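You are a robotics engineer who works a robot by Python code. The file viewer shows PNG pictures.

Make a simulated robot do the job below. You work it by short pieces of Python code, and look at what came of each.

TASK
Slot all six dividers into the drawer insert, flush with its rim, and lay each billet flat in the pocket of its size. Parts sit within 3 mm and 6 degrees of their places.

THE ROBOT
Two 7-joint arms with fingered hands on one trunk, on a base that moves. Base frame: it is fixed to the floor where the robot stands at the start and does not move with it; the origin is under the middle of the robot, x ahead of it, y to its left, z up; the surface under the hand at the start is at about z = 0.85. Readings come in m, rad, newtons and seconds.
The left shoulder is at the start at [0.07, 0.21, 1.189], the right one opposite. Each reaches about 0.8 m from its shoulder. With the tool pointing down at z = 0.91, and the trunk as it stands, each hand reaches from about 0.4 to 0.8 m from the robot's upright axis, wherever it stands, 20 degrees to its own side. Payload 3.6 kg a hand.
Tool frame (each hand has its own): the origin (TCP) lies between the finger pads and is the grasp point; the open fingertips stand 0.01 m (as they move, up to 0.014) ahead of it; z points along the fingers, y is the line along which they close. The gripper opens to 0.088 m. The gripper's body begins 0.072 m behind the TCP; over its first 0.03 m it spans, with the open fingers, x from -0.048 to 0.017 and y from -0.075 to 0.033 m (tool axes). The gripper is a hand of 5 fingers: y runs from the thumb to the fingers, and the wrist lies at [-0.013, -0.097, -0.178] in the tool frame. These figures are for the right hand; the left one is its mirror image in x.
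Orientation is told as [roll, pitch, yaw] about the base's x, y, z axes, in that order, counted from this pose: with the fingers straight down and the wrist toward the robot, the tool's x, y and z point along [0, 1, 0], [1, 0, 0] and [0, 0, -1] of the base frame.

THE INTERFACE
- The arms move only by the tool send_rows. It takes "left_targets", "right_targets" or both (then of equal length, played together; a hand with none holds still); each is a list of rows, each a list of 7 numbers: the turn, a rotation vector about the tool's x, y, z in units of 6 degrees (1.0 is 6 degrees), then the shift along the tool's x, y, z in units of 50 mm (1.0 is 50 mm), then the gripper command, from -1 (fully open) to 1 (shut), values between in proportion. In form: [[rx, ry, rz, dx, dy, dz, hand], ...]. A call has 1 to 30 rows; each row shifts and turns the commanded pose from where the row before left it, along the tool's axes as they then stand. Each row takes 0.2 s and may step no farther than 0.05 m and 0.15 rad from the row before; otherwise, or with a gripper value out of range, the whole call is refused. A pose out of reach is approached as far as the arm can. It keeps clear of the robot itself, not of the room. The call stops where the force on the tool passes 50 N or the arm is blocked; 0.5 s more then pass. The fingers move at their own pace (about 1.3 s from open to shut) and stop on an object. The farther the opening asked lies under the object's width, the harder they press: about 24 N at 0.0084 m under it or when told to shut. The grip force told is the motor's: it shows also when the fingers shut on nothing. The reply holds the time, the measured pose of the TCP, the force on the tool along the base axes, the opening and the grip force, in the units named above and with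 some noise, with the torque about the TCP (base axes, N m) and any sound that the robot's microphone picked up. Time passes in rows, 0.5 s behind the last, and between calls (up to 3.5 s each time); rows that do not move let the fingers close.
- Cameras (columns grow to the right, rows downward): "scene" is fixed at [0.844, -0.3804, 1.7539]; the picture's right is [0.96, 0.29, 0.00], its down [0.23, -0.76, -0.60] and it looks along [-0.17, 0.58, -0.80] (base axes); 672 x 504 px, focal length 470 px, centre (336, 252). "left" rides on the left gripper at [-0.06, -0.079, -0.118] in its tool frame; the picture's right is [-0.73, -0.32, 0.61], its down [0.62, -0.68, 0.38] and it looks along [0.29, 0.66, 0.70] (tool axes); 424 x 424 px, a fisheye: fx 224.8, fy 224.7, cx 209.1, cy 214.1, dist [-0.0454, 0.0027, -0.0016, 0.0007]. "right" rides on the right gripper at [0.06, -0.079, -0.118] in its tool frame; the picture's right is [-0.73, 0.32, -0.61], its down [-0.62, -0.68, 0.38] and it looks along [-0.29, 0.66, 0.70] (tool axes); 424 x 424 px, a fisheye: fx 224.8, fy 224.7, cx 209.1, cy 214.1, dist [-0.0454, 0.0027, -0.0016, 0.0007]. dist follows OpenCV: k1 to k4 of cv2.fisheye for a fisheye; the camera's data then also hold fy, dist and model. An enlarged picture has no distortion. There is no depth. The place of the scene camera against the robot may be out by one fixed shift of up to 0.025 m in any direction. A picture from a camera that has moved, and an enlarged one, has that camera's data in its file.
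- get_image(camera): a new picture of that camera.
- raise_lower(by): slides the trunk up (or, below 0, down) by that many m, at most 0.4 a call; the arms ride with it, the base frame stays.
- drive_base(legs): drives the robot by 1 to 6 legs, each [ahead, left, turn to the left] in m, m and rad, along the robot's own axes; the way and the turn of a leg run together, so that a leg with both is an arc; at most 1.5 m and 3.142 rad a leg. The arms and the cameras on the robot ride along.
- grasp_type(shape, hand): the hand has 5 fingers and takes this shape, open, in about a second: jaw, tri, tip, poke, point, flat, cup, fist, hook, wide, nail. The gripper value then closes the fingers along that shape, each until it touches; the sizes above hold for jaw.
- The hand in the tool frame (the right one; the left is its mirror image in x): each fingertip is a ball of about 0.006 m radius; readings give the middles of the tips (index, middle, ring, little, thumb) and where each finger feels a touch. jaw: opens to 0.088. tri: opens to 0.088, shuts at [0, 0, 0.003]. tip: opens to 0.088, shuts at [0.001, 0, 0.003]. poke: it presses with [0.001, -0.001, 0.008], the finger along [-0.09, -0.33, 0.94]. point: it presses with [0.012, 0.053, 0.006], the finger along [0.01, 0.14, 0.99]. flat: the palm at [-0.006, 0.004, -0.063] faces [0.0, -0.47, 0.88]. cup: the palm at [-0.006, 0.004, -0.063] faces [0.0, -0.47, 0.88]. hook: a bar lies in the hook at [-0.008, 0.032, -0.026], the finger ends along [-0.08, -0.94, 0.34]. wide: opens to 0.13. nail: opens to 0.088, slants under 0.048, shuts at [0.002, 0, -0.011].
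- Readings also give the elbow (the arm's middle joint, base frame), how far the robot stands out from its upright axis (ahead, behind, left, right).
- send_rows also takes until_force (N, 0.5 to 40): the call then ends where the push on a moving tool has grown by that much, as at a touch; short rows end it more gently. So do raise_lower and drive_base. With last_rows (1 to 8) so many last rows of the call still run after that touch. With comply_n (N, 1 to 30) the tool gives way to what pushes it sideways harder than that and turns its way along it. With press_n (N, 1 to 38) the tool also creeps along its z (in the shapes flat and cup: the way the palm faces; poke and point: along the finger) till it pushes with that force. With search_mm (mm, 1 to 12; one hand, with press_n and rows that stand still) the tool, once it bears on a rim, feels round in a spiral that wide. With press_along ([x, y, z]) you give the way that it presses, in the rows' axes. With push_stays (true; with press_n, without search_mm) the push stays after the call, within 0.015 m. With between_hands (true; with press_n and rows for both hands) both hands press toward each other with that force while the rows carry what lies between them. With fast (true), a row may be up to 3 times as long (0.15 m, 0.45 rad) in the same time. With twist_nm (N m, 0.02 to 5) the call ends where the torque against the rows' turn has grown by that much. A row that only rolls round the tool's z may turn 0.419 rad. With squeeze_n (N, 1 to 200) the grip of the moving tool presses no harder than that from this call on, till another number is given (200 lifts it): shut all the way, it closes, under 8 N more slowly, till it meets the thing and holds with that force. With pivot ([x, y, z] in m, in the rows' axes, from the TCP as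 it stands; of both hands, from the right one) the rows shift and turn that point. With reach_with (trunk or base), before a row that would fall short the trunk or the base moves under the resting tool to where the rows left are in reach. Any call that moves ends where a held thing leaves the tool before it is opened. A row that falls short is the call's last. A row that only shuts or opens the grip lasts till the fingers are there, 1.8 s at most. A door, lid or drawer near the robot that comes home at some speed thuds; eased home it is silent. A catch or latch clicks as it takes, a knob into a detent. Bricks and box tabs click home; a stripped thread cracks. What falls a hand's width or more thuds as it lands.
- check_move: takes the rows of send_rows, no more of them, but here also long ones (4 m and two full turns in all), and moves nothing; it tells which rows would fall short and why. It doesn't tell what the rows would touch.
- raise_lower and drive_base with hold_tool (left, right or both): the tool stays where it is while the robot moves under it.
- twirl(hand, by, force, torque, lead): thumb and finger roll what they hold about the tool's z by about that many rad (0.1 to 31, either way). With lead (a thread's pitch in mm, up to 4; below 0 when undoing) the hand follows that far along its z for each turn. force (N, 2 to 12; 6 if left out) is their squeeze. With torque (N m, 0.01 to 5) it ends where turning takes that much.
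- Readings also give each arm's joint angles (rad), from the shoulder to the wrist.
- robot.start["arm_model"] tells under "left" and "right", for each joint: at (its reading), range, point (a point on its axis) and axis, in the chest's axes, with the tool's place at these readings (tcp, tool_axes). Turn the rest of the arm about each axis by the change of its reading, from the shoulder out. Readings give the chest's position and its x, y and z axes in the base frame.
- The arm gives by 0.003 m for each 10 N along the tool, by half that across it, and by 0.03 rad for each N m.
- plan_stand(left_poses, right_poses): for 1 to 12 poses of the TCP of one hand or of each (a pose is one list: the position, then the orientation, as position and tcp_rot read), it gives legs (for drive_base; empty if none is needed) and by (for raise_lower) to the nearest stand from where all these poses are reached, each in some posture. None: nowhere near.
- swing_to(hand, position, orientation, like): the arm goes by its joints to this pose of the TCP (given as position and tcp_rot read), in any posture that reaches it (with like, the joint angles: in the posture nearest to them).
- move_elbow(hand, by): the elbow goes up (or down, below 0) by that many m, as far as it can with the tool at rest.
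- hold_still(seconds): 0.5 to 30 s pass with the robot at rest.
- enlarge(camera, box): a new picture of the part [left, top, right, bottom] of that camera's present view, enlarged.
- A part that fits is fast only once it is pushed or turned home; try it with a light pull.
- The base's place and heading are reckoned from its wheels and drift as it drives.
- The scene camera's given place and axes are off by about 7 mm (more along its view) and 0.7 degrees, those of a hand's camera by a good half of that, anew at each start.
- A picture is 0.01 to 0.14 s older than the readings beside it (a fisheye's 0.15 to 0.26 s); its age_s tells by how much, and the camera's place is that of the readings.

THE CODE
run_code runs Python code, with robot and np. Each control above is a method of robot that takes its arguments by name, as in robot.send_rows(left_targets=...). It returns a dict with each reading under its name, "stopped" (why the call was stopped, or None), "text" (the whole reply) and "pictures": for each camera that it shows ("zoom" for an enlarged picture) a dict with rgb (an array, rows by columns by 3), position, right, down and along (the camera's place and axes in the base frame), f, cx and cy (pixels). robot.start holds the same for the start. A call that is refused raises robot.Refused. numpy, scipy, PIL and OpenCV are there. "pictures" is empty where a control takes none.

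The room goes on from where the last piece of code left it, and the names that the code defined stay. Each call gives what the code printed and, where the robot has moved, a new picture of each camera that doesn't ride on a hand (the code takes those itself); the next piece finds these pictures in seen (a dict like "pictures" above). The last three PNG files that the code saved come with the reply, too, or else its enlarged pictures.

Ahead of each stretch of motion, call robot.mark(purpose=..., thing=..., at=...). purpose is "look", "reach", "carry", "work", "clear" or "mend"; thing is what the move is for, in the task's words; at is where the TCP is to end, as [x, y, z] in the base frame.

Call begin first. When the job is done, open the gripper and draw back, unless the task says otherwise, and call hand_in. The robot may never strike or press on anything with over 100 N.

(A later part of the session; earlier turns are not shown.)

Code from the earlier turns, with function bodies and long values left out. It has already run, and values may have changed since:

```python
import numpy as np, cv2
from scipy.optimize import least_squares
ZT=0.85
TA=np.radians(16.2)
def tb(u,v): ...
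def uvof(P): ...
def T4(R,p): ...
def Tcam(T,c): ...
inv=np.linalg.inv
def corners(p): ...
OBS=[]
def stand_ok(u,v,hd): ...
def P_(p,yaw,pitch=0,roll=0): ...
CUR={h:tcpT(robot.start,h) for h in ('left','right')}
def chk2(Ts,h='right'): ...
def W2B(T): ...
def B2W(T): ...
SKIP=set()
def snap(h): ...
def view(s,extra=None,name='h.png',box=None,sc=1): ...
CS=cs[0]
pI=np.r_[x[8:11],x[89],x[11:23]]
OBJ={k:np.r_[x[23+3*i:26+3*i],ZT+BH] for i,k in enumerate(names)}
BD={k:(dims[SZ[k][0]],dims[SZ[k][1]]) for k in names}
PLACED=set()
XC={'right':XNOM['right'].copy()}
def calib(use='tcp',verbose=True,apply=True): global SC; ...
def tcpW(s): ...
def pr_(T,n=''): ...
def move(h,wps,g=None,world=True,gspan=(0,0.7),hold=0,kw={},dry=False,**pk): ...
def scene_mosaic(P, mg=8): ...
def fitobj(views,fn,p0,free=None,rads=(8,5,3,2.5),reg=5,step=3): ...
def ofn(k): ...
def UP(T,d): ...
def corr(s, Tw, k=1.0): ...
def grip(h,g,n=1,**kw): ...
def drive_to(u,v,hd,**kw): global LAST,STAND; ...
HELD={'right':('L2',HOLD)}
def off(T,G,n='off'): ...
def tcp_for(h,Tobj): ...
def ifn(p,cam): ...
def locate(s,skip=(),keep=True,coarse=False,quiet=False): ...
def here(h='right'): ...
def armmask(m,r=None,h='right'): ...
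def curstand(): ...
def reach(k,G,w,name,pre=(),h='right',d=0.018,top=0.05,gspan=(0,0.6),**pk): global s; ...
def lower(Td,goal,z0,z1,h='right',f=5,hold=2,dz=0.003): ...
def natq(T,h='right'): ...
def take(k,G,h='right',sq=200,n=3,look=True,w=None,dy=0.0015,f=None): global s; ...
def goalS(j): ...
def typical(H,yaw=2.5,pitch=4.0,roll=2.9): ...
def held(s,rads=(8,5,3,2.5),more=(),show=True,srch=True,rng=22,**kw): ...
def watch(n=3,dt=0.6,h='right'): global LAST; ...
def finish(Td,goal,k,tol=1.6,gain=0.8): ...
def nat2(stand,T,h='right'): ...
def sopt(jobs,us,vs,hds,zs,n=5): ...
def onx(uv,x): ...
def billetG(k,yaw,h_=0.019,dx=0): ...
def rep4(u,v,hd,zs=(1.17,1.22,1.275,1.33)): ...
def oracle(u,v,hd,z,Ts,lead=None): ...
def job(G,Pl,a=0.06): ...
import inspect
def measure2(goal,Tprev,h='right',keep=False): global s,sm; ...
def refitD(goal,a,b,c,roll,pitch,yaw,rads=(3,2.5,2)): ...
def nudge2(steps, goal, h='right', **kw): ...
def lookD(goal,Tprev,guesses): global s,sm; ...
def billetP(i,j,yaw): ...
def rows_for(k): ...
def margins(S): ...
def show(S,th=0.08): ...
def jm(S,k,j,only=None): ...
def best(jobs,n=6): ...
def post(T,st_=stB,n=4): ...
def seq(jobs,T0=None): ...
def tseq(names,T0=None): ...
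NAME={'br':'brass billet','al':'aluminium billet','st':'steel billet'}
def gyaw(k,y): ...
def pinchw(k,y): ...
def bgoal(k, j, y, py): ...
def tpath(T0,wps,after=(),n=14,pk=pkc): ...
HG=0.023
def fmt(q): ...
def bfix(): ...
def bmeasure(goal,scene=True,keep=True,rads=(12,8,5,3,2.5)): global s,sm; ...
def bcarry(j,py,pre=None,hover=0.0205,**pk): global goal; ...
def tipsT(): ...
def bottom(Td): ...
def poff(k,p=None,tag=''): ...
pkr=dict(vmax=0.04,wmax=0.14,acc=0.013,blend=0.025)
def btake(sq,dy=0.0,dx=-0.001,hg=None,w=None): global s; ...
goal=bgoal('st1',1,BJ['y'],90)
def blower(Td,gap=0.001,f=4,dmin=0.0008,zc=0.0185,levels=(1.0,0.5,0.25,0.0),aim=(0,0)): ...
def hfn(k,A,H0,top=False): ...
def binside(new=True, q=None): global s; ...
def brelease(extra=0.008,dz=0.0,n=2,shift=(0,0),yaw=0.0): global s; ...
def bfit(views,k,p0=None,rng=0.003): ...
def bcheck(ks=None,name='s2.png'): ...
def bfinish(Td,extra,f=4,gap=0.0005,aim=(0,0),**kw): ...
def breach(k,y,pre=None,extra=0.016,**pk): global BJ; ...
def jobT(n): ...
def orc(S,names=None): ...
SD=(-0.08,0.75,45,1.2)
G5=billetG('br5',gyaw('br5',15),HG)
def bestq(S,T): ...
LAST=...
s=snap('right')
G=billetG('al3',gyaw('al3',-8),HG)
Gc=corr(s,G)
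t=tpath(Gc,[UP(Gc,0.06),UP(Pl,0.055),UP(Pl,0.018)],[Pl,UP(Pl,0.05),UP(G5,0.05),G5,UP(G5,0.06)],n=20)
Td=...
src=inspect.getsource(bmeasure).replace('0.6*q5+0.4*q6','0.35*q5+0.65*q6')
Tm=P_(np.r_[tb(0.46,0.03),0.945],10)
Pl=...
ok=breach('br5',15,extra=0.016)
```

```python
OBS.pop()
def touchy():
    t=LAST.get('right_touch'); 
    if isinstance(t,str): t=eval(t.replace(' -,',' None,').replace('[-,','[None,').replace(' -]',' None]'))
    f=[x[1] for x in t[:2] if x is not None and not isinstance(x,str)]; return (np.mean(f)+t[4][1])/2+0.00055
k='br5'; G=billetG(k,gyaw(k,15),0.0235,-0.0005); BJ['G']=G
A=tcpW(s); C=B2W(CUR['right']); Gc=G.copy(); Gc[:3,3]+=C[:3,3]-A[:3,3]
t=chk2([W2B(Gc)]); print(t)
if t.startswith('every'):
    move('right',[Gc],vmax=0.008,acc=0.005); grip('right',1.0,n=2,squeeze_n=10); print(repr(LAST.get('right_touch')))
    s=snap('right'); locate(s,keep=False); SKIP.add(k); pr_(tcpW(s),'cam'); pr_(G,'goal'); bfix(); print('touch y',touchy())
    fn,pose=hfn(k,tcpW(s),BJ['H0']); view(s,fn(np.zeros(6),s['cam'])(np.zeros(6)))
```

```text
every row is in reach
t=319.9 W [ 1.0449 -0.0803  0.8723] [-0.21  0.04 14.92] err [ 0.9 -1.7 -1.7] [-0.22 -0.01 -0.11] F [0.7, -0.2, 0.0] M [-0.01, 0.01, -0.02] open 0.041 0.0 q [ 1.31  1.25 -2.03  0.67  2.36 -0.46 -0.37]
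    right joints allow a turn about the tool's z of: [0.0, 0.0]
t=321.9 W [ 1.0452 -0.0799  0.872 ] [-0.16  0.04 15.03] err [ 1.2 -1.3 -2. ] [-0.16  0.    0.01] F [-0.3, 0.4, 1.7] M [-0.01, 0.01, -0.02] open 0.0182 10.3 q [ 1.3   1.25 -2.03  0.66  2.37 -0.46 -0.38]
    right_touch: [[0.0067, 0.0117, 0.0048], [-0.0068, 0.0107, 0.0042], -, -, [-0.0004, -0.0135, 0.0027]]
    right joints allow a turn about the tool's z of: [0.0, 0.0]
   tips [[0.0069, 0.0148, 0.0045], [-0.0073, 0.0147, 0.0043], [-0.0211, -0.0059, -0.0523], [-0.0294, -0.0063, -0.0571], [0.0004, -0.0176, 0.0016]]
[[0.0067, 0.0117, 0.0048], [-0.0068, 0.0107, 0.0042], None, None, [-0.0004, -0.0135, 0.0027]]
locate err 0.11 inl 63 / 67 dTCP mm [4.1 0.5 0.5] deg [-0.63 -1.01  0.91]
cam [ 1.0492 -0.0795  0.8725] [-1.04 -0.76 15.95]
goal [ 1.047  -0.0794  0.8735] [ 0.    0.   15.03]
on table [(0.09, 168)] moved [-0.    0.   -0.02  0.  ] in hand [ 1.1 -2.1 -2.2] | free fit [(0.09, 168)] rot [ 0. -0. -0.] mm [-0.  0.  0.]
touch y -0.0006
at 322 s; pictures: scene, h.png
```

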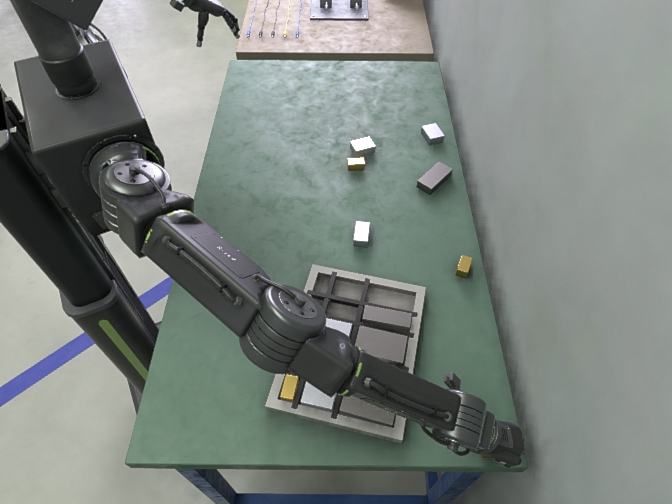

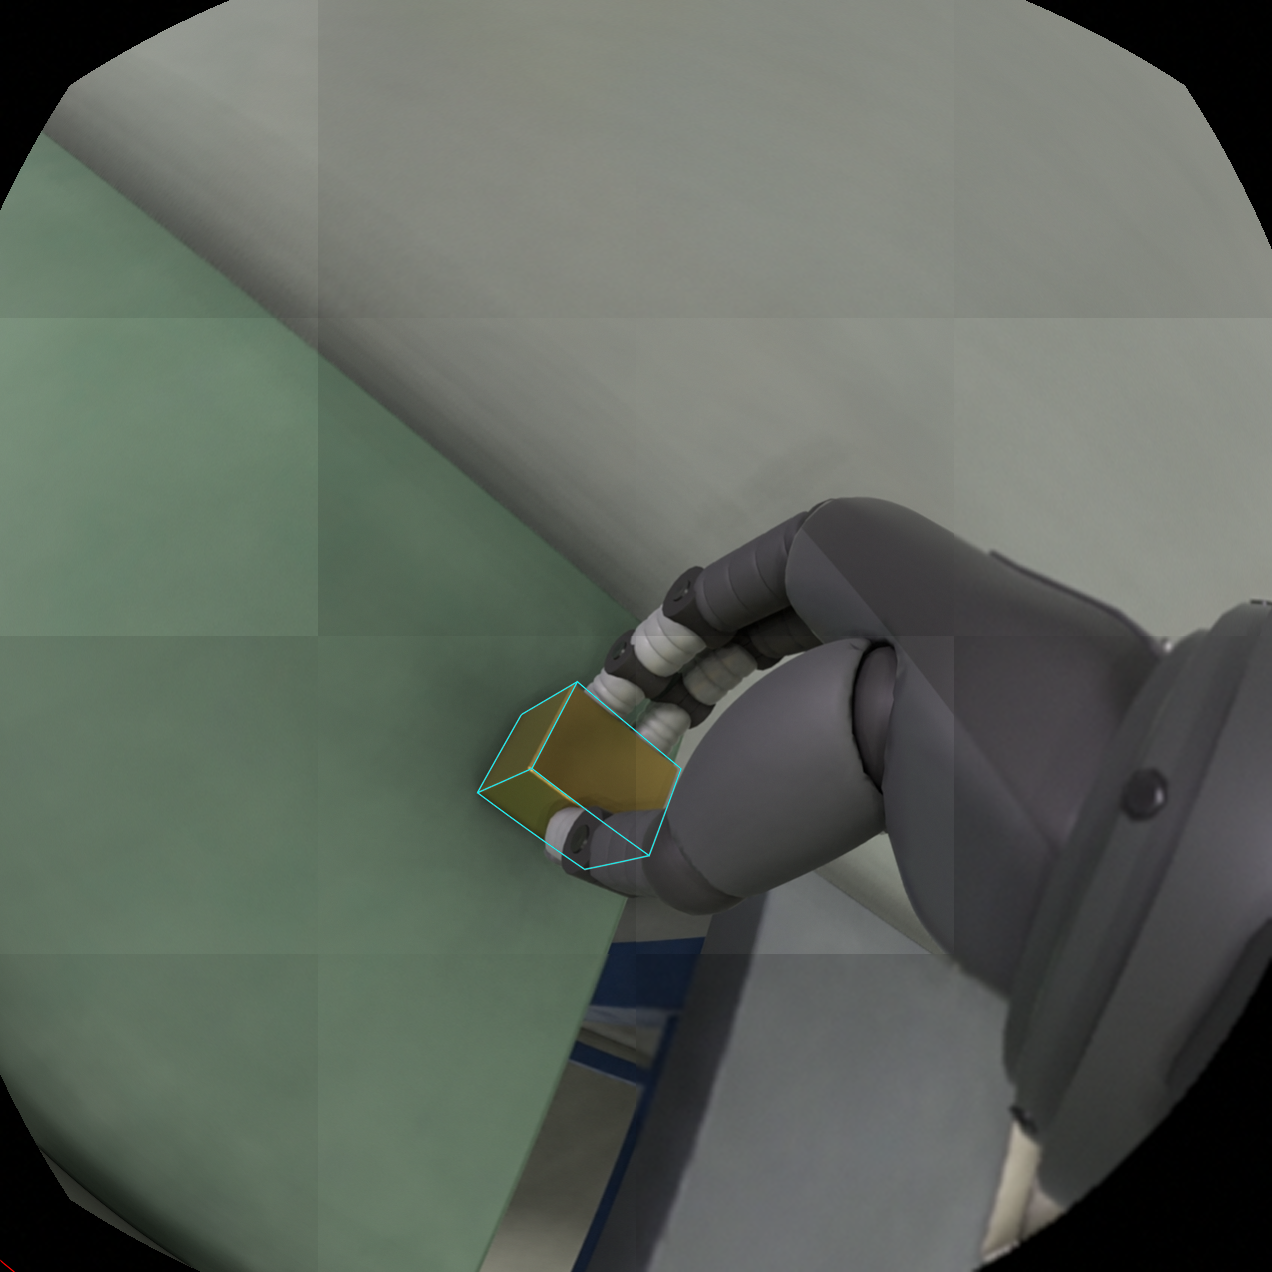

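```python
dv=np.array([-0.00044,0.001,0.00106]); BJ['H0']=T4(np.eye(3),dv)@BJ['H0']; BJ['bias']=np.r_[0,0,0,-dv]; HELD['right']=('br5',BJ['H0'])
lead=[W2B(T) for T in (UP(here(),0.06),Tm)]
def jl(*ns):
    Ts=[]
    for n in ns: t=jobT(n); Ts+=t+[t[3]]
    return Ts
for S in ((-0.07,0.77,42,1.22),(-0.08,0.75,45,1.22),(-0.06,0.77,38,1.22)):
    Pl=billetP(0,3,0)
    print(S,[oracle(*S,[UP(Pl,0.05)]+jl(*ns),lead=lead) for ns in (('br3>1','al1>1','br1>4'),('br1>4','al2>4','al5'),('al5','st3'))])
    print('    ',[(n,bestq(S,jobT(n)[1]),bestq(S,jobT(n)[4])) for n in ('br5','br3>1','al1>1','br1>4','al2>4','al5','st3')])
```

```text
Traceback (most recent call last):
  File "code166", line 9, in <module>
    print(S,[oracle(*S,[UP(Pl,0.05)]+jl(*ns),lead=lead) for ns in (('br3>1','al1>1','br1>4'),('br1>4','al2>4','al5'),('al5','st3'))])
             ~~~~~~^^^^^^^^^^^^^^^^^^^^^^^^^^^^^^^^^^^^
  File "code84", line 4, in oracle
    t=chk2(lead+[via(u,v,hd,z,T) for T in Ts])
  File "code26", line 3, in chk2
    t=chk(Ts,h); return t.replace('right hand would fall short','SHORT').replace('; with reach_with the robot looks for a place from which the rows are in reach','').replace('(1 is at the shoulder)','')
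  File "code20", line 12, in chk
    r=robot.check_move(**{h+'_targets':rows_from(CUR[h],Ts,[0]*len(Ts))}); return r['text'].split('\n'+h+' fingertips')[0]
Refused: row 19 goes too far
at 322 s; pictures: scene
```

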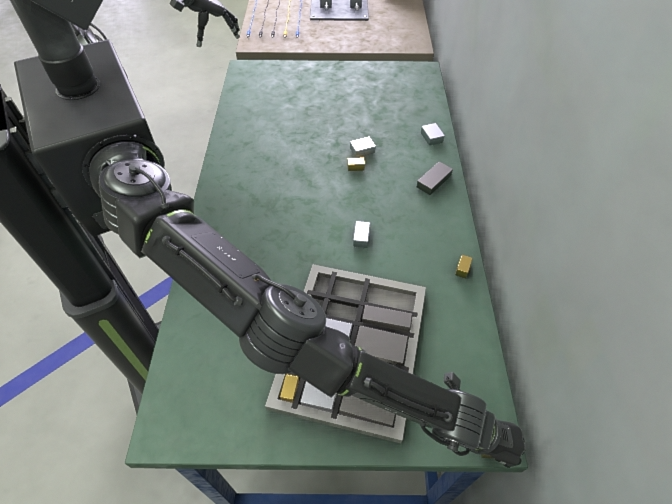

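```python
for S in ((-0.07,0.77,42,1.22),(-0.08,0.75,45,1.22),(-0.06,0.77,38,1.22)):
    Pl=billetP(0,3,0)
    print(S,[oracle(*S,[UP(Pl,0.05)]+jl(*ns),lead=lead) for ns in (('br3>1','al1>1'),('al1>1','br1>4'),('br1>4','al2>4'),('al2>4','al5'),('al5','st3'))])
    print('    ',[(n,bestq(S,jobT(n)[1]),bestq(S,jobT(n)[4])) for n in ('br5','br3>1','al1>1','br1>4','al2>4','al5','st3')])
```

```text
(-0.07, 0.77, 42, 1.22) ['ok', 'ok', 'ok', 'ok', 'ok']
     [('br5', 'none', '0.42(q2 2.13)'), ('br3>1', '0.68(q2 1.22)', '0.55(q2 2.02)'), ('al1>1', '0.36(q2 0.76)', '0.61(q2 1.96)'), ('br1>4', '0.68(q2 1.14)', '0.32(q2 2.09)'), ('al2>4', '0.49(q2 0.35)', '0.35(q2 1.87)'), ('al5', '0.55(q2 1.67)', '0.52(q2 2.04)'), ('st3', '0.28(q2 0.58)', '0.15(q2 1.49)')]
(-0.08, 0.75, 45, 1.22) ['ok', 'ok', 'ok', 'ok', 'ok']
     [('br5', 'none', '0.41(q2 2.16)'), ('br3>1', '0.69(q2 1.25)', '0.49(q2 2.07)'), ('al1>1', '0.36(q2 0.77)', '0.59(q2 1.97)'), ('br1>4', '0.70(q2 1.16)', '0.29(q2 2.09)'), ('al2>4', '0.42(q2 0.34)', '0.38(q2 1.95)'), ('al5', '0.56(q2 1.70)', '0.50(q2 2.07)'), ('st3', '0.27(q2 0.60)', '0.06(q2 1.54)')]
(-0.06, 0.77, 38, 1.22) ['ok', 'ok', 'ok', 'ok', 'ok']
     [('br5', 'none', '0.43(q2 2.09)'), ('br3>1', '0.69(q2 1.14)', '0.51(q2 2.04)'), ('al1>1', '0.36(q2 0.65)', '0.61(q2 1.95)'), ('br1>4', '0.69(q2 1.05)', '0.30(q2 2.05)'), ('al2>4', '0.43(q2 0.24)', '0.38(q2 1.82)'), ('al5', '-0.16(q2 2.36)', '0.56(q2 2.01)'), ('st3', '0.27(q2 0.48)', '0.18(q2 1.45)')]
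at 322 s; pictures: scene
```

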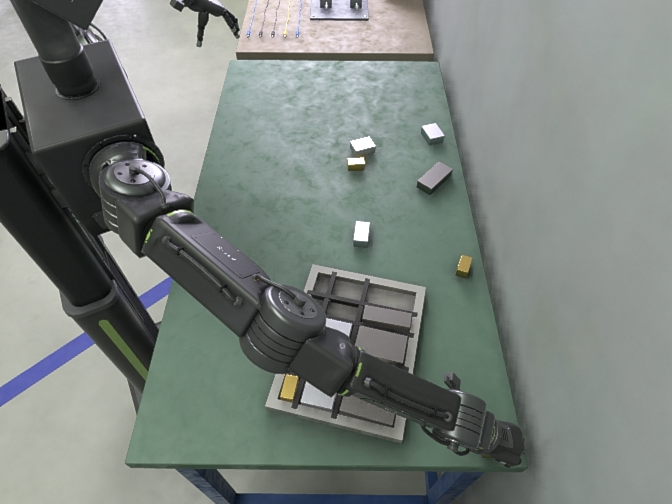

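```python
SD=(-0.07,0.77,42,1.22); goal=bgoal('br5',3,BJ['y'],0)
robot.mark(purpose='carry',thing='brass billet',at=W2B(tcp_for('right',goal))[:3,3].tolist())
Tm=P_(np.r_[tb(0.46,0.02),0.94],8)
move('right',[UP(here(),0.062),Tm],vmax=0.035,acc=0.011,blend=0.03)
r=drive_to(*SD[:3])
s=snap('right'); locate(s,coarse=True); calib(verbose=1); view(s); print(LAST['right_touch'],touchy())
```

```text
t=325.3 W [ 0.857  -0.1427  0.9411] [-0.27  0.1   8.27] err [ 0.8 -1.2  1.1] [-0.28  0.07  0.27] F [-0.2, 0.8, -2.0] M [0.01, 0.04, 0.0] open 0.0182 9.8 q [ 1.72  2.13 -1.96  1.84  1.1  -0.76  0.54]
    right_touch: [[0.0069, 0.0108, 0.004], [-0.0066, 0.0109, 0.0043], -, -, [0.0001, -0.014, 0.0034]]
    right joints allow a turn about the tool's z of: [1.047, -1.571]
leg [ 0.163  0.284 -0.039] goal [0.134 0.413] 0.72
None [0.133, 0.4065, 0.729]
t=327.9 W [0.7756 0.1479 0.94  ] [-0.15  0.27  5.81] err [0. 0. 0.] [ 0. -0. -0.] F [-0.2, -1.1, -2.1] M [-0.03, -0.02, 0.0] open 0.0182 9.6 q [ 1.72  2.13 -1.96  1.84  1.09 -0.76  0.55]
    right_touch: [[0.0072, 0.0112, 0.0045], [-0.0066, 0.01, 0.0038], -, -, [0.0004, -0.014, 0.0025]]
locate err 0.56 inl 1158 / 1905 dTCP mm [-0.1  0.1  1.1] deg [-0.05 -0.16 -0.08]
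tcp cost 59.0 Xr [-0.38 -0.15  0.06] [ 0.5 -0.1  1.8] tilt [ 0.02 -0.02] z -0.2 scale -0.0099 stands [(np.float64(0.5), 8.7, 23.5), (np.float64(0.74), 9.2, 25.9), (np.float64(0.69), 9.4, 25.1)]
[[-0.15  0.04  0.02 -0.01  0.67 -0.4 ]
 [-0.01 -0.04 -0.01 -0.74 -0.43  0.52]
 [-0.07 -0.07 -0.   -0.08  0.12 -0.87]
 [ 0.21 -0.04 -0.01  0.93 -1.48 -0.28]
 [-0.01 -0.16  0.06 -0.06  0.96 -0.87]
 [-0.06 -0.16 -0.   -0.    0.   -0.85]]
[[0.0072, 0.0112, 0.0045], [-0.0066, 0.01, 0.0038], None, None, [0.0004, -0.014, 0.0025]] -0.00115
at 328 s; pictures: scene, h.png
```

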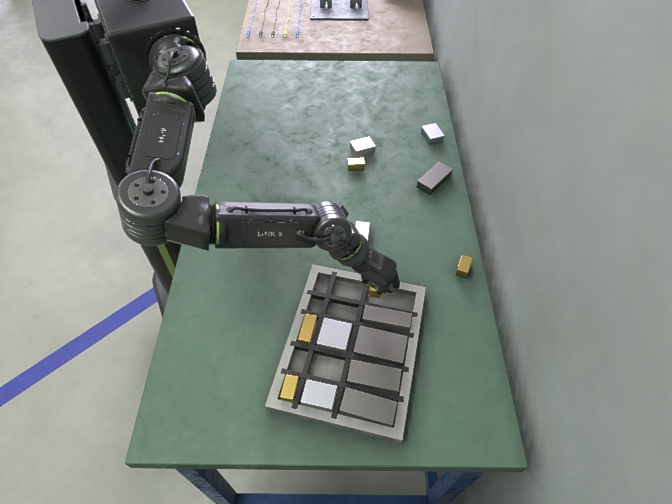

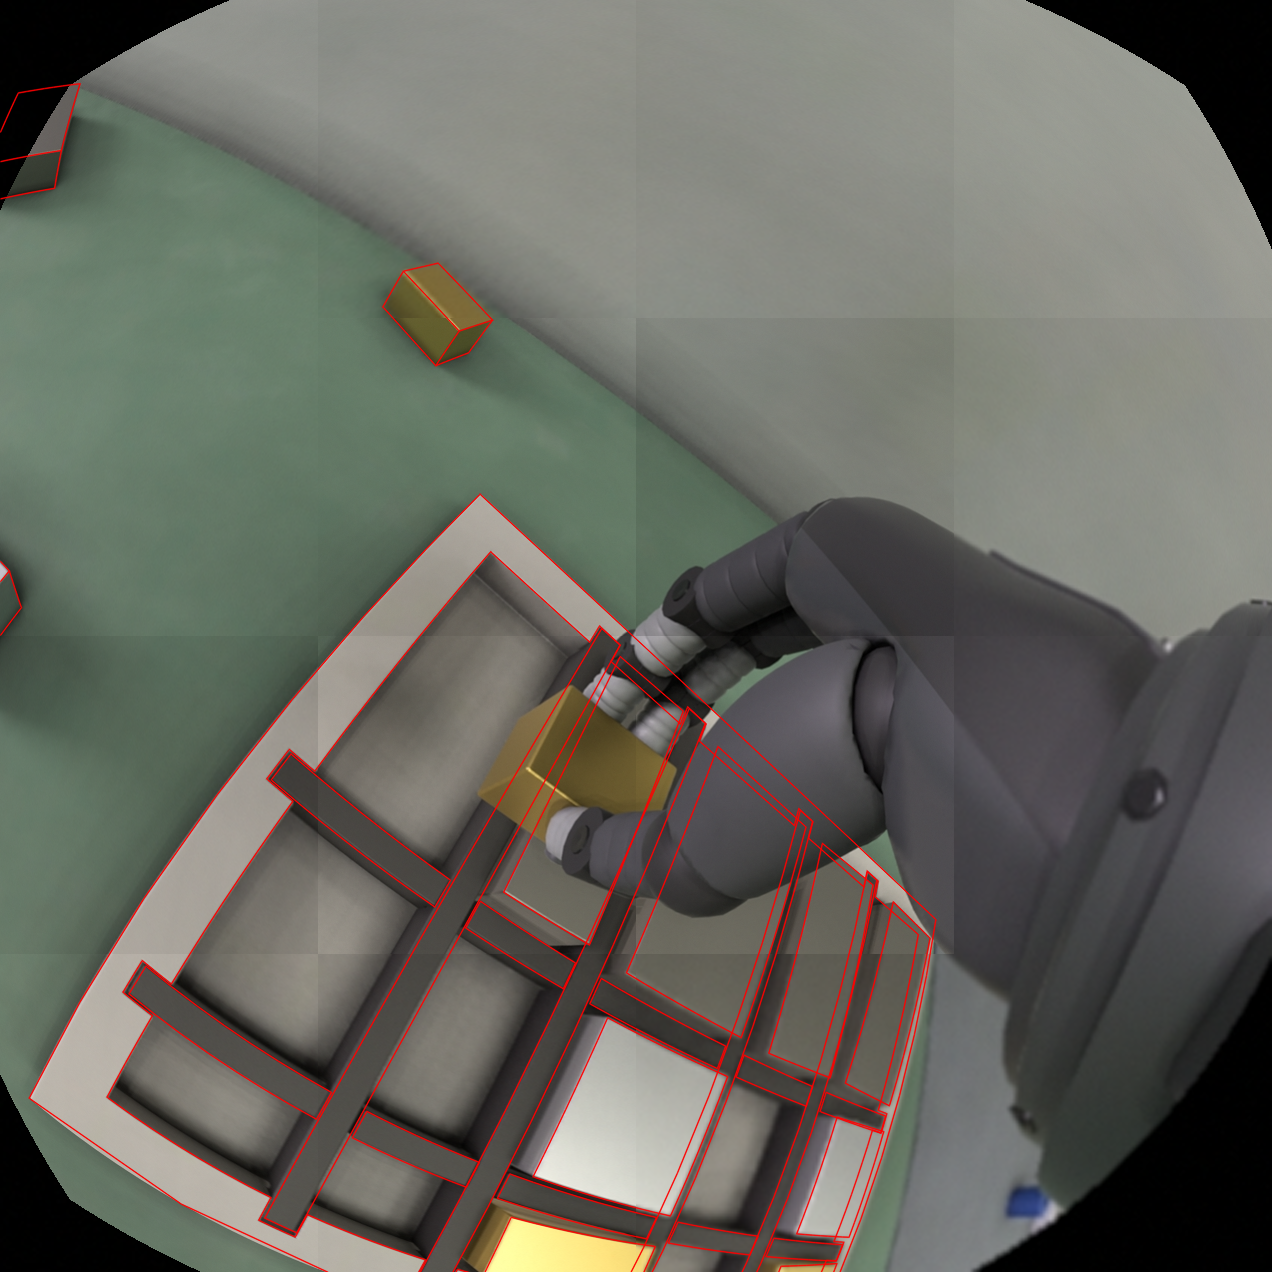

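```python
def bmeasure(goal,scene=False,keep=True,rads=(12,8,5,3,2.5)):
    global s
    k=BJ['k']; s=snap('right'); locate(s,keep=keep); A=tcpW(s); fn,pose=hfn(k,A,BJ['H0']); res=[]
    try: qy=0.7*(touchy()-BJ['H0'][1,3])
    except Exception: qy=0
    for dq in ([0,0,0,0,0,0],[0,0,0,0,0,0.002],[0,0,0.06,0,0,0],[0,0,-0.06,0,0,0],[0,0.06,0,0,0,0.001],[0,-0.06,0,0,0,0.001],[0.06,0,0,0,0,0.001],[-0.06,0,0,0,0,0.001]):
        q0=BJ['q']+dq; q0[4]=qy
        try: q,e=fitobj([s],fn,q0,[0,1,2,3,5],rads=rads,step=3); res.append((e[0][1]/(0.4+e[0][0]),q,e))
        except Exception: pass
    _,q5,e5=max(res,key=lambda t:t[0]); q6,e6=fitobj([s],fn,q5,rads=(3,2.5),step=2); q6=q6-BJ['bias']
    print('  5dof',e5,fmt(q5)); print('  6dof',e6,fmt(q6)); q=0.55*q5+0.45*q6
    Td=pose(q); off(Td,goal,'hand cam')
    BJ['q']=q; HELD['right']=(k,inv(A)@Td); s['extra']=fn(q,s['cam'])(q); view(s,s['extra']); pr_(A,'cam'); return Td
if bcarry(3,0,pre=[]): Td=bmeasure(goal); b=bottom(Td)
```

```text
rows 8
t=329.9 W [0.6539 0.1082 0.8992] [-0.67 -0.71  4.12] err [-0.3  0.2  0.1] [0.37 0.08 0.15] F [0.3, -0.2, -1.6] M [0.01, 0.04, 0.01] open 0.0182 10.1 q [ 1.48  2.44 -2.08  2.11  0.8  -0.5   0.77]
    right_touch: [[0.0066, 0.0101, 0.0042], [-0.0068, 0.0106, 0.004], -, -, [0.0003, -0.0132, 0.0033]]
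    right joints allow a turn about the tool's z of: [0.873, -5.411]
locate err 0.41 inl 991 / 1473 dTCP mm [-1.8  1.7  3. ] deg [-0.15 -0.1  -0.04]
  5dof [(0.21, 122)] rot [ 1.4 -0.6 -0.5] mm [-0.1  0.1  1.6]
  6dof [(0.17, 184)] rot [ 1.1 -0.7 -0.3] mm [-0.3  0.6  1.6]
hand cam mm [ 1.82  1.6  21.96] deg [1.22 0.44 0.48]
cam [0.6521 0.1099 0.9022] [-0.83 -0.8   4.09]
   bottom (insert x,y) mm [-2.12  1.63] height 22.0 tips over rim 20.7
at 330 s; pictures: scene, h.png
```

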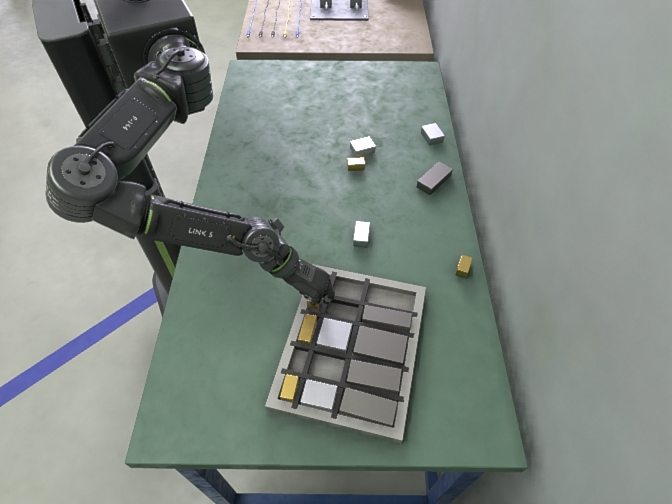

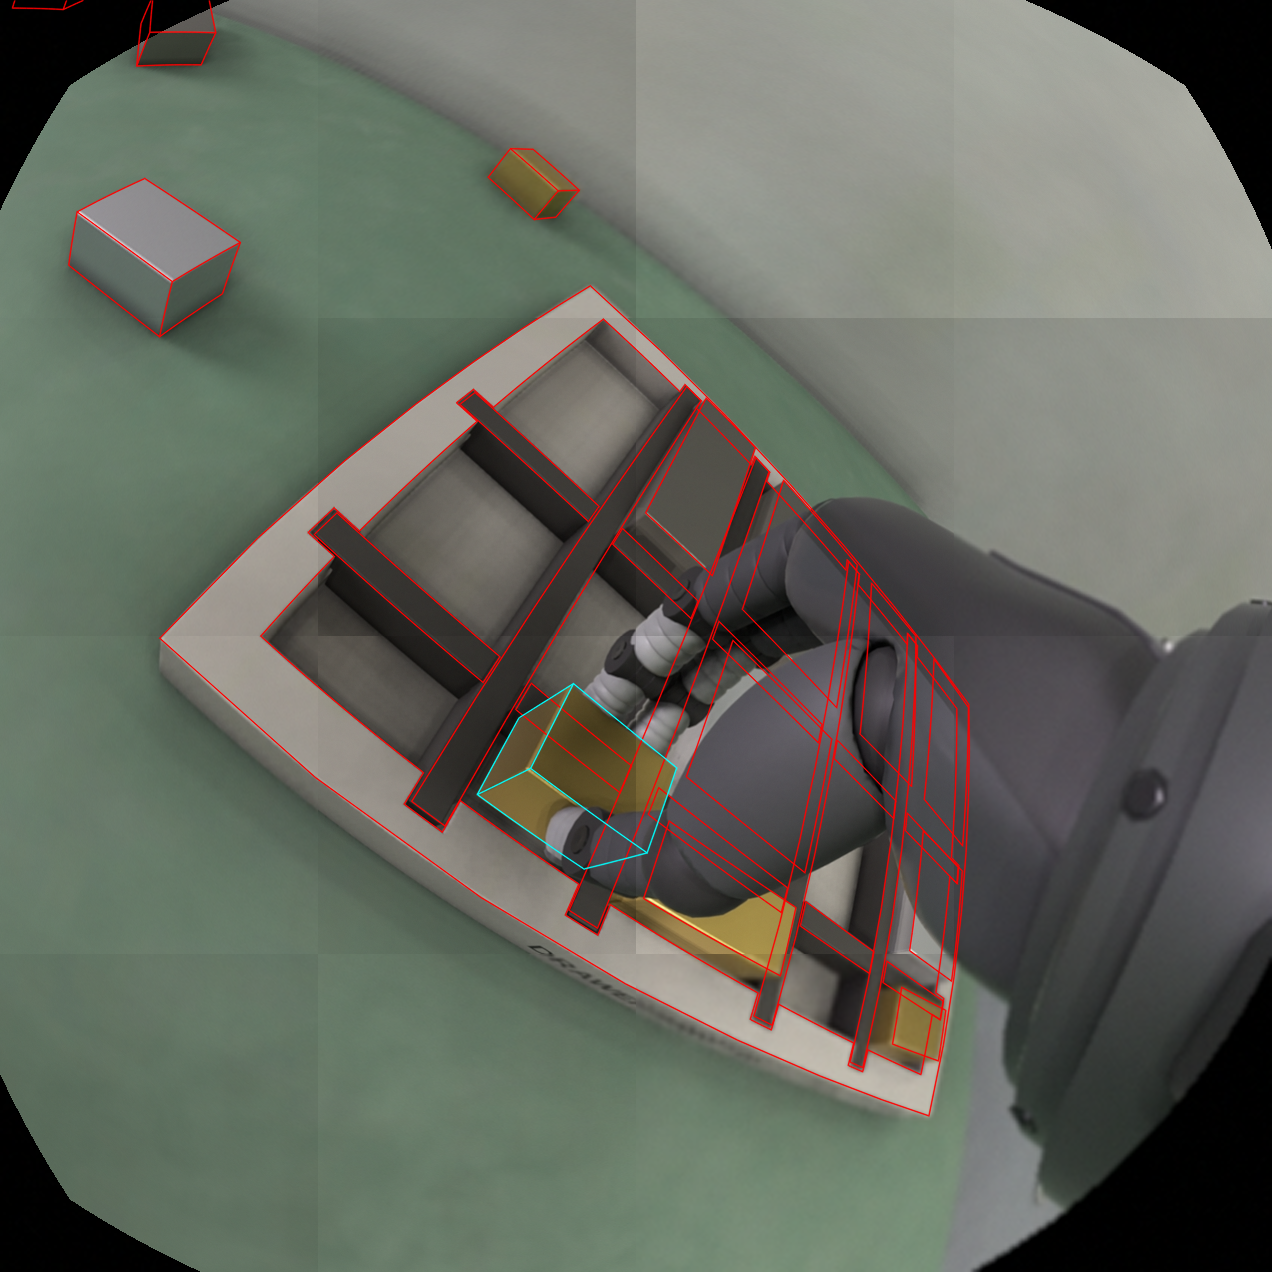

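```python
ok=bfinish(Td,0.003,f=4,gap=0.001,aim=(-0.0003,0))
```

```text
level 1.0 drop mm 2.9
t=331.8 W [0.6553 0.1046 0.8813] [-0.49 -2.2   3.26] err [-0.4 -1.7  1.2] [ 0.13 -0.21 -0.23] F [0.4, -0.1, 2.2] M [-0.03, 0.08, 0.03] open 0.0184 9.8 q [ 1.52  2.43 -2.15  2.07  0.69 -0.46  0.85]
    right_touch: [[0.0067, 0.0106, 0.0026], [-0.0072, 0.0106, 0.0038], -, -, [0.0001, -0.0157, 0.004]]
    right joints allow a turn about the tool's z of: [2.094, -5.411]
locate err 0.42 inl 954 / 1420 dTCP mm [-2.   3.1  1.5] deg [-0.05  0.14  0.06]
 unchanged:   bottom (insert x,y) mm [-0.46 -0.59] height 2.6 tips over rim 2.2
  top fit [(0.04, 58)] rot [ 1.3 -0.8 -0.7] mm [-0.5  0.3  1.6]
   mm [-0.8   0.47  2.55] deg [-0.04  0.34  0.03]
   bottom (insert x,y) mm [-0.46 -0.95] height 2.6 tips over rim 2.2
   bottom (insert x,y) mm [-0.46 -0.59] height 2.6 tips over rim 2.2
t=333.1 W [0.6556 0.1049 0.8813] [-0.49 -2.2   3.26] err [-0.1 -1.4  1.2] [ 0.13 -0.21 -0.23] F [1.4, 0.4, 3.3] M [0.01, 0.1, 0.02] open 0.0281 0.1 q [ 1.52  2.43 -2.15  2.07  0.69 -0.46  0.85]
    right_touch: [-, -, -, -, [0.0032, -0.0242, 0.0098]]
    right joints allow a turn about the tool's z of: [2.094, -5.411]
   tips [[0.0064, 0.0196, 0.0044], [-0.0076, 0.0191, 0.0038], [-0.0002, -0.0227, 0.0018]]
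locate err 0.41 inl 977 / 1432 dTCP mm [-1.9  3.2  1. ] deg [-0.01  0.18  0.08]
   br5 [(0.03, 65)] off (insert x,y) mm [ 1.02 -0.55] yaw 0.3
at 333 s; pictures: scene, h2.png
```

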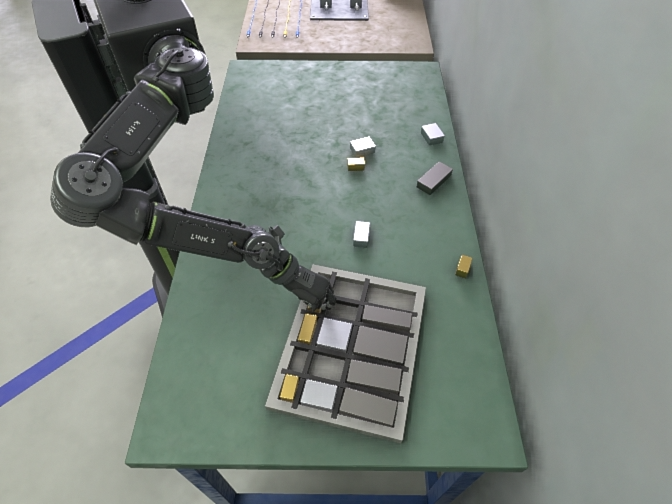

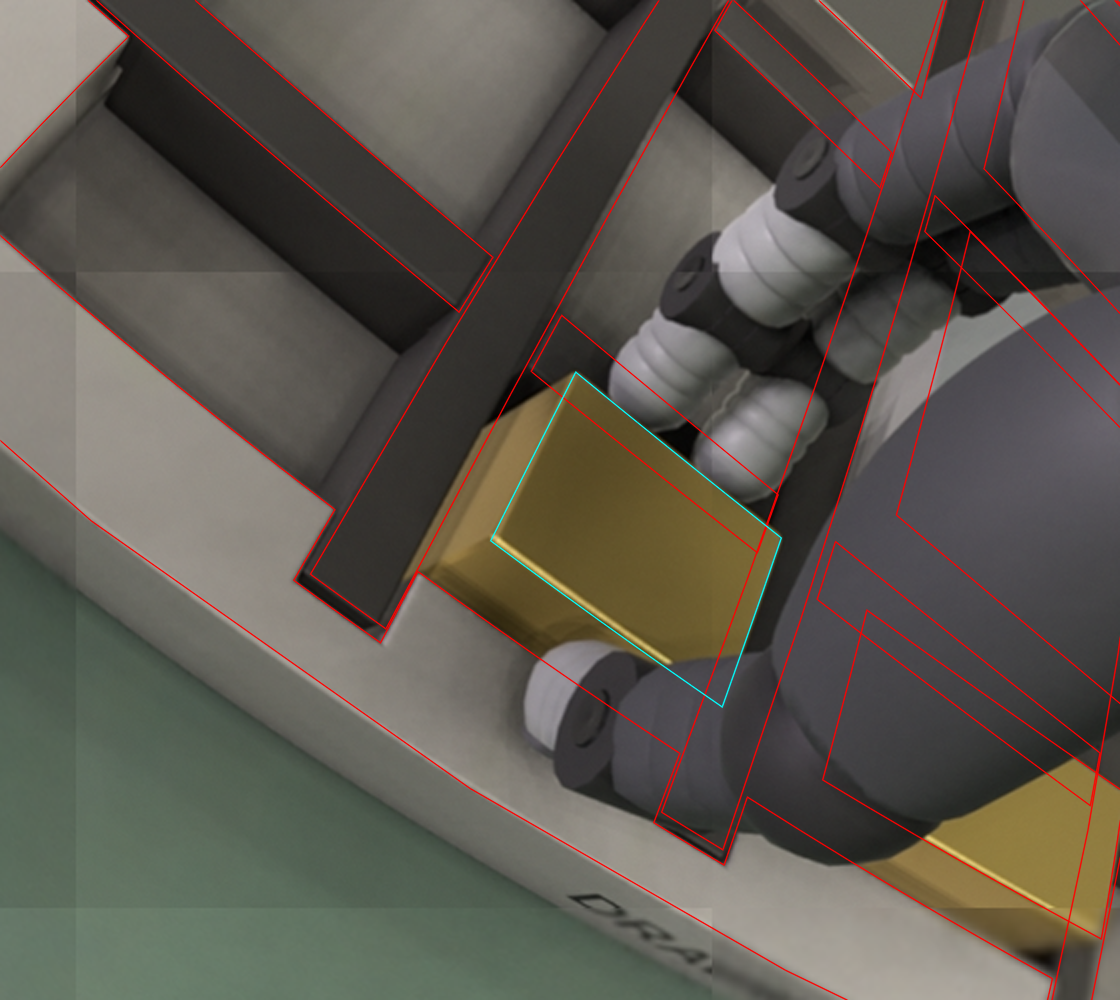

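```python
ex=np.array([[[*tb(u,0.1),ZT],[*tb(u,1.0),ZT]] for u in (0.70,0.72,0.74)])
view(s,ex,name='h.png')
G=billetG('br3',gyaw('br3',-5),HG); P3=jobT('br3>1')
print(tpath(here(),[UP(here(),0.05),UP(G,0.05),UP(G,0.018)],P3[1:]+[P3[3]]+jl('al1>1'),pk=pkr))
```

```text
(14, 15, 'every row is in reach')
at 333 s; pictures: scene, h.png
```

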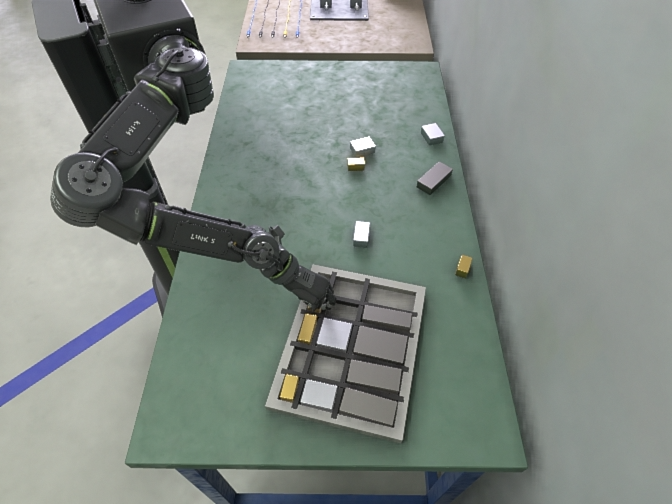

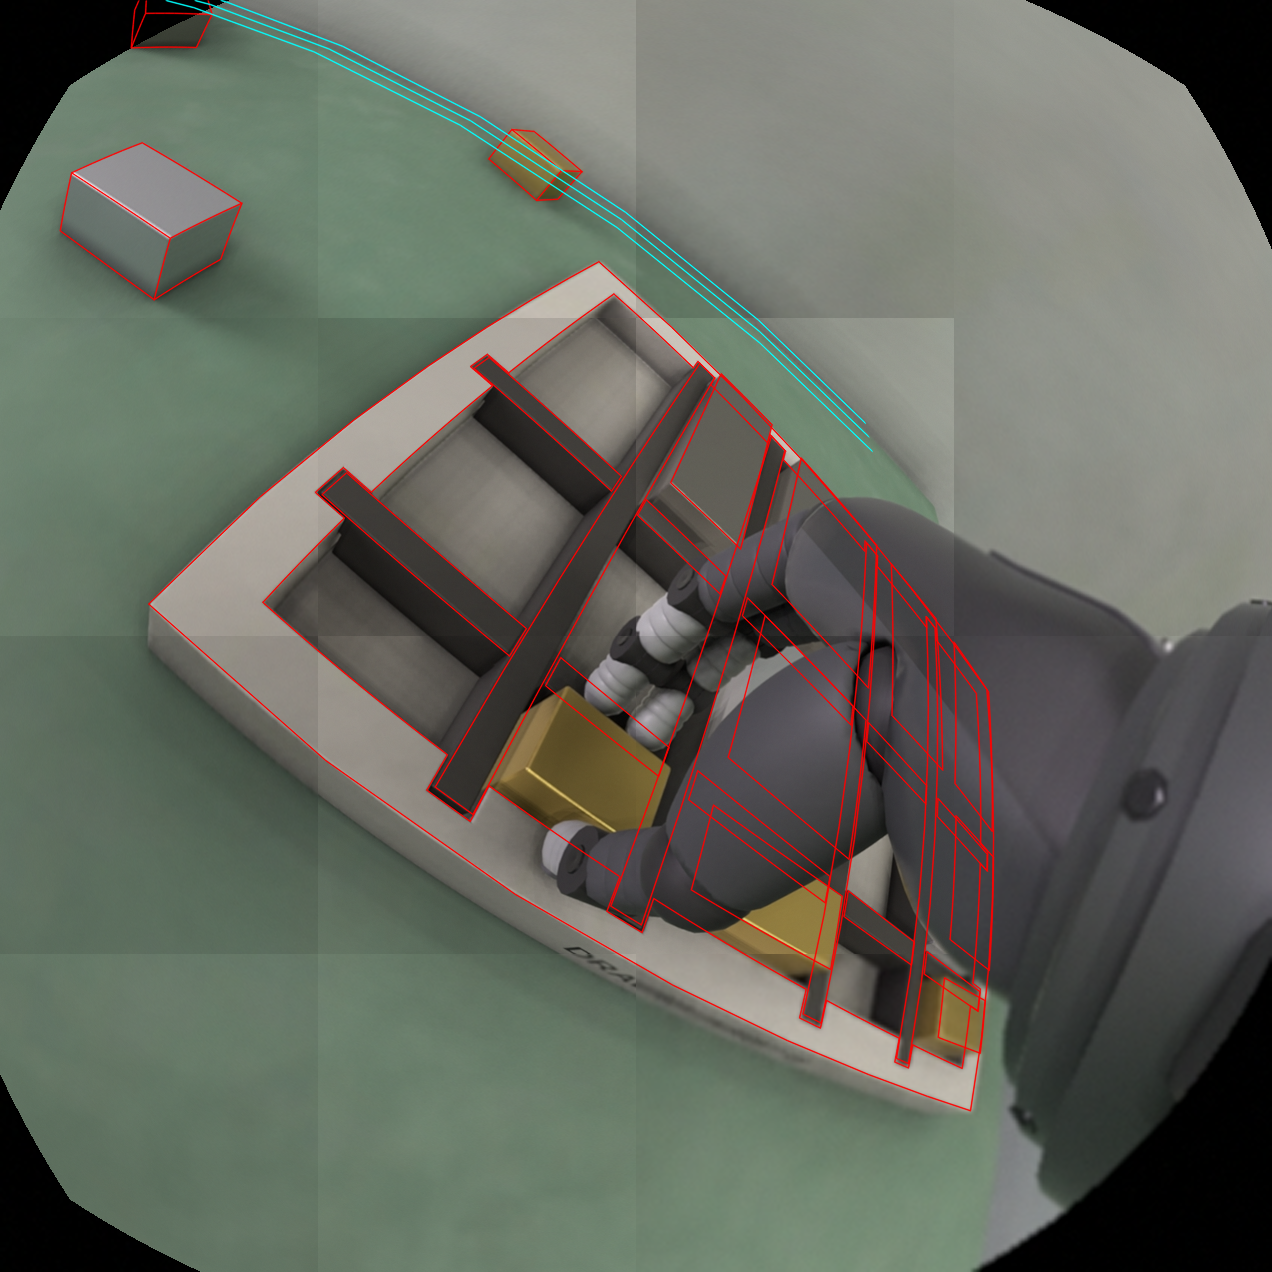

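```python
c=Tcam(XC['right'],s['rep'])
def onplane(px,x):
    f=lambda v: c.proj(np.array([[x,v[0],v[1]]]))[0]-px
    return least_squares(f,[0.03,-0.03],x_scale=1e-3).x
for nm,px,x in (('tip',(604,694),0.008),('DIP',(624,643),0.015),('PIP',(684,582),0.016),('MCP',(800,545),0.017),('MCPtop',(830,498),0.010)):
    print(nm,onplane(np.array(px,float),x).round(4))
smW=scene_mosaic(np.array([[*tb(u,v),ZT] for u in (0.62,0.78) for v in (0.33,0.55)]))
ex=np.array([[[*tb(u,0.3),ZT],[*tb(u,0.6),ZT]] for u in (0.72,0.74)])
view(smW,ex,name='s.png',box=smW['box'],sc=1.5)
```

```text
tip [0.0179 0.0041]
DIP [ 0.0214 -0.0104]
PIP [ 0.0296 -0.0286]
MCP [ 0.0127 -0.0655]
MCPtop [ 0.0392 -0.0632]
at 333 s; pictures: s.png
```

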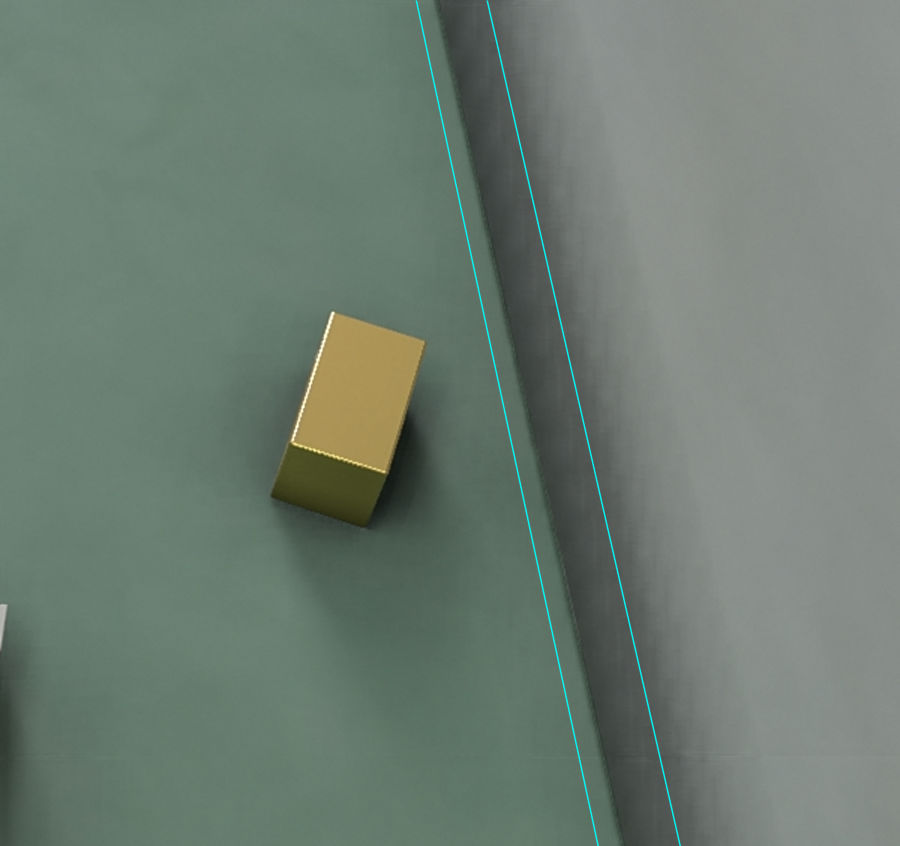

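```python
def breach(k,y,pre=None,extra=0.016,back=0.0,**pk):
    global BJ
    G=billetG(k,gyaw(k,y),HG); w=pinchw(k,y); G[:2,3]-=back*np.array([np.cos(TA),np.sin(TA)])
    if not pre: pass
    if pre is None: robot.mark(purpose='clear',thing=NAME[BJ['k'][:2]],at=W2B(UP(here(),0.045))[:3,3].tolist())
    ok=reach(k,G,min(w+extra,0.086),NAME[k[:2]],pre=[UP(here(),0.05)] if pre is None else pre,top=0.05,**{**dict(gspan=(0.25,0.7)),**pk})
    if ok: BJ=dict(k=k,y=y,w=w)
    return ok
def bcheck(ks=None,name='s2.png'):
    smI=scene_mosaic(np.vstack(corners(pI)[0])); smI['m']=armmask(smI['m'])
    p,e=fitobj([smI],ifn,pI[:4],[0,1,2],rads=(4,2.5)); print('insert shift',((p-pI[:4])*[1e3,1e3,57.3,0]).round(2),e); ex=[]
    for k in (ks or [k for k in BD if k in PLACED]):
        try: p,e=bfit([smI],k)
        except Exception: print(k,'hidden'); continue
        if e[0][1]>0.7*2*sum(BD[k])*1000*1.1: OBJ[k]=p; poff(k,p,str(e)); ex.append(ofn(k)(p,CS)(p))
        else: print('   ',k,'partly hidden')
    view(smI,np.concatenate(ex) if ex else None,name=name,box=smI['box']); return smI
ok=breach('br3',-5,extra=0.012,back=0.003)
if ok: print(uvof(tcpW(s)[:3,3])); smI=bcheck()
```

```text
t=337.2 W [0.9465 0.3057 0.8895] [ 0.25 -0.19 -5.44] err [ 0.2 -1.  -1.5] [ 0.23 -0.21  0.02] F [-0.1, 0.4, -0.4] M [0.03, 0.02, 0.03] open 0.0342 0.1 q [ 1.45  1.26 -1.97  1.13  1.12 -0.66  1.1 ]
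    right joints allow a turn about the tool's z of: [1.047, -0.349]
   tips [[0.0069, 0.0241, 0.0033], [-0.0074, 0.0254, 0.0041], [-0.0216, -0.0067, -0.0476], [-0.0311, -0.0075, -0.0511], [-0.0005, -0.0248, 0.0028]]
locate err 0.49 inl 238 / 379 dTCP mm [1.1 5.  2. ] deg [-0.01 -0.27  0.19]
cam [0.9475 0.3107 0.8915] [ 0.27 -0.45 -5.25]
goal [0.9462 0.3067 0.873 ] [ 0.    0.   -5.47]
object moved [-0.03  0.04 -0.55  0.  ] [(0.31, 170)]
[0.6739 0.4287]
insert shift [-0.09  0.06  0.    0.  ] [(0.14, 2077)]
   st1 [(0.22, 424)] off (insert x,y) mm [-0.73  0.47] yaw 2.18
   st2 [(0.16, 352)] off (insert x,y) mm [0.74 2.16] yaw 1.87
   st4 [(0.16, 436)] off (insert x,y) mm [-0.74 -0.48] yaw -0.4
   st5 [(0.15, 442)] off (insert x,y) mm [-0.06  0.11] yaw -2.44
   al3 [(0.3, 317)] off (insert x,y) mm [0.88 0.05] yaw 0.94
   al4 [(0.23, 313)] off (insert x,y) mm [-0.82 -0.21] yaw -0.12
   br2 [(0.47, 198)] off (insert x,y) mm [ 0.56 -0.16] yaw 2.16
   br4 [(0.36, 203)] off (insert x,y) mm [0.97 0.29] yaw 3.49
   br5 [(0.46, 137)] off (insert x,y) mm [0.05 0.11] yaw 0.7
at 337 s; pictures: scene, h.png, s2.png
```

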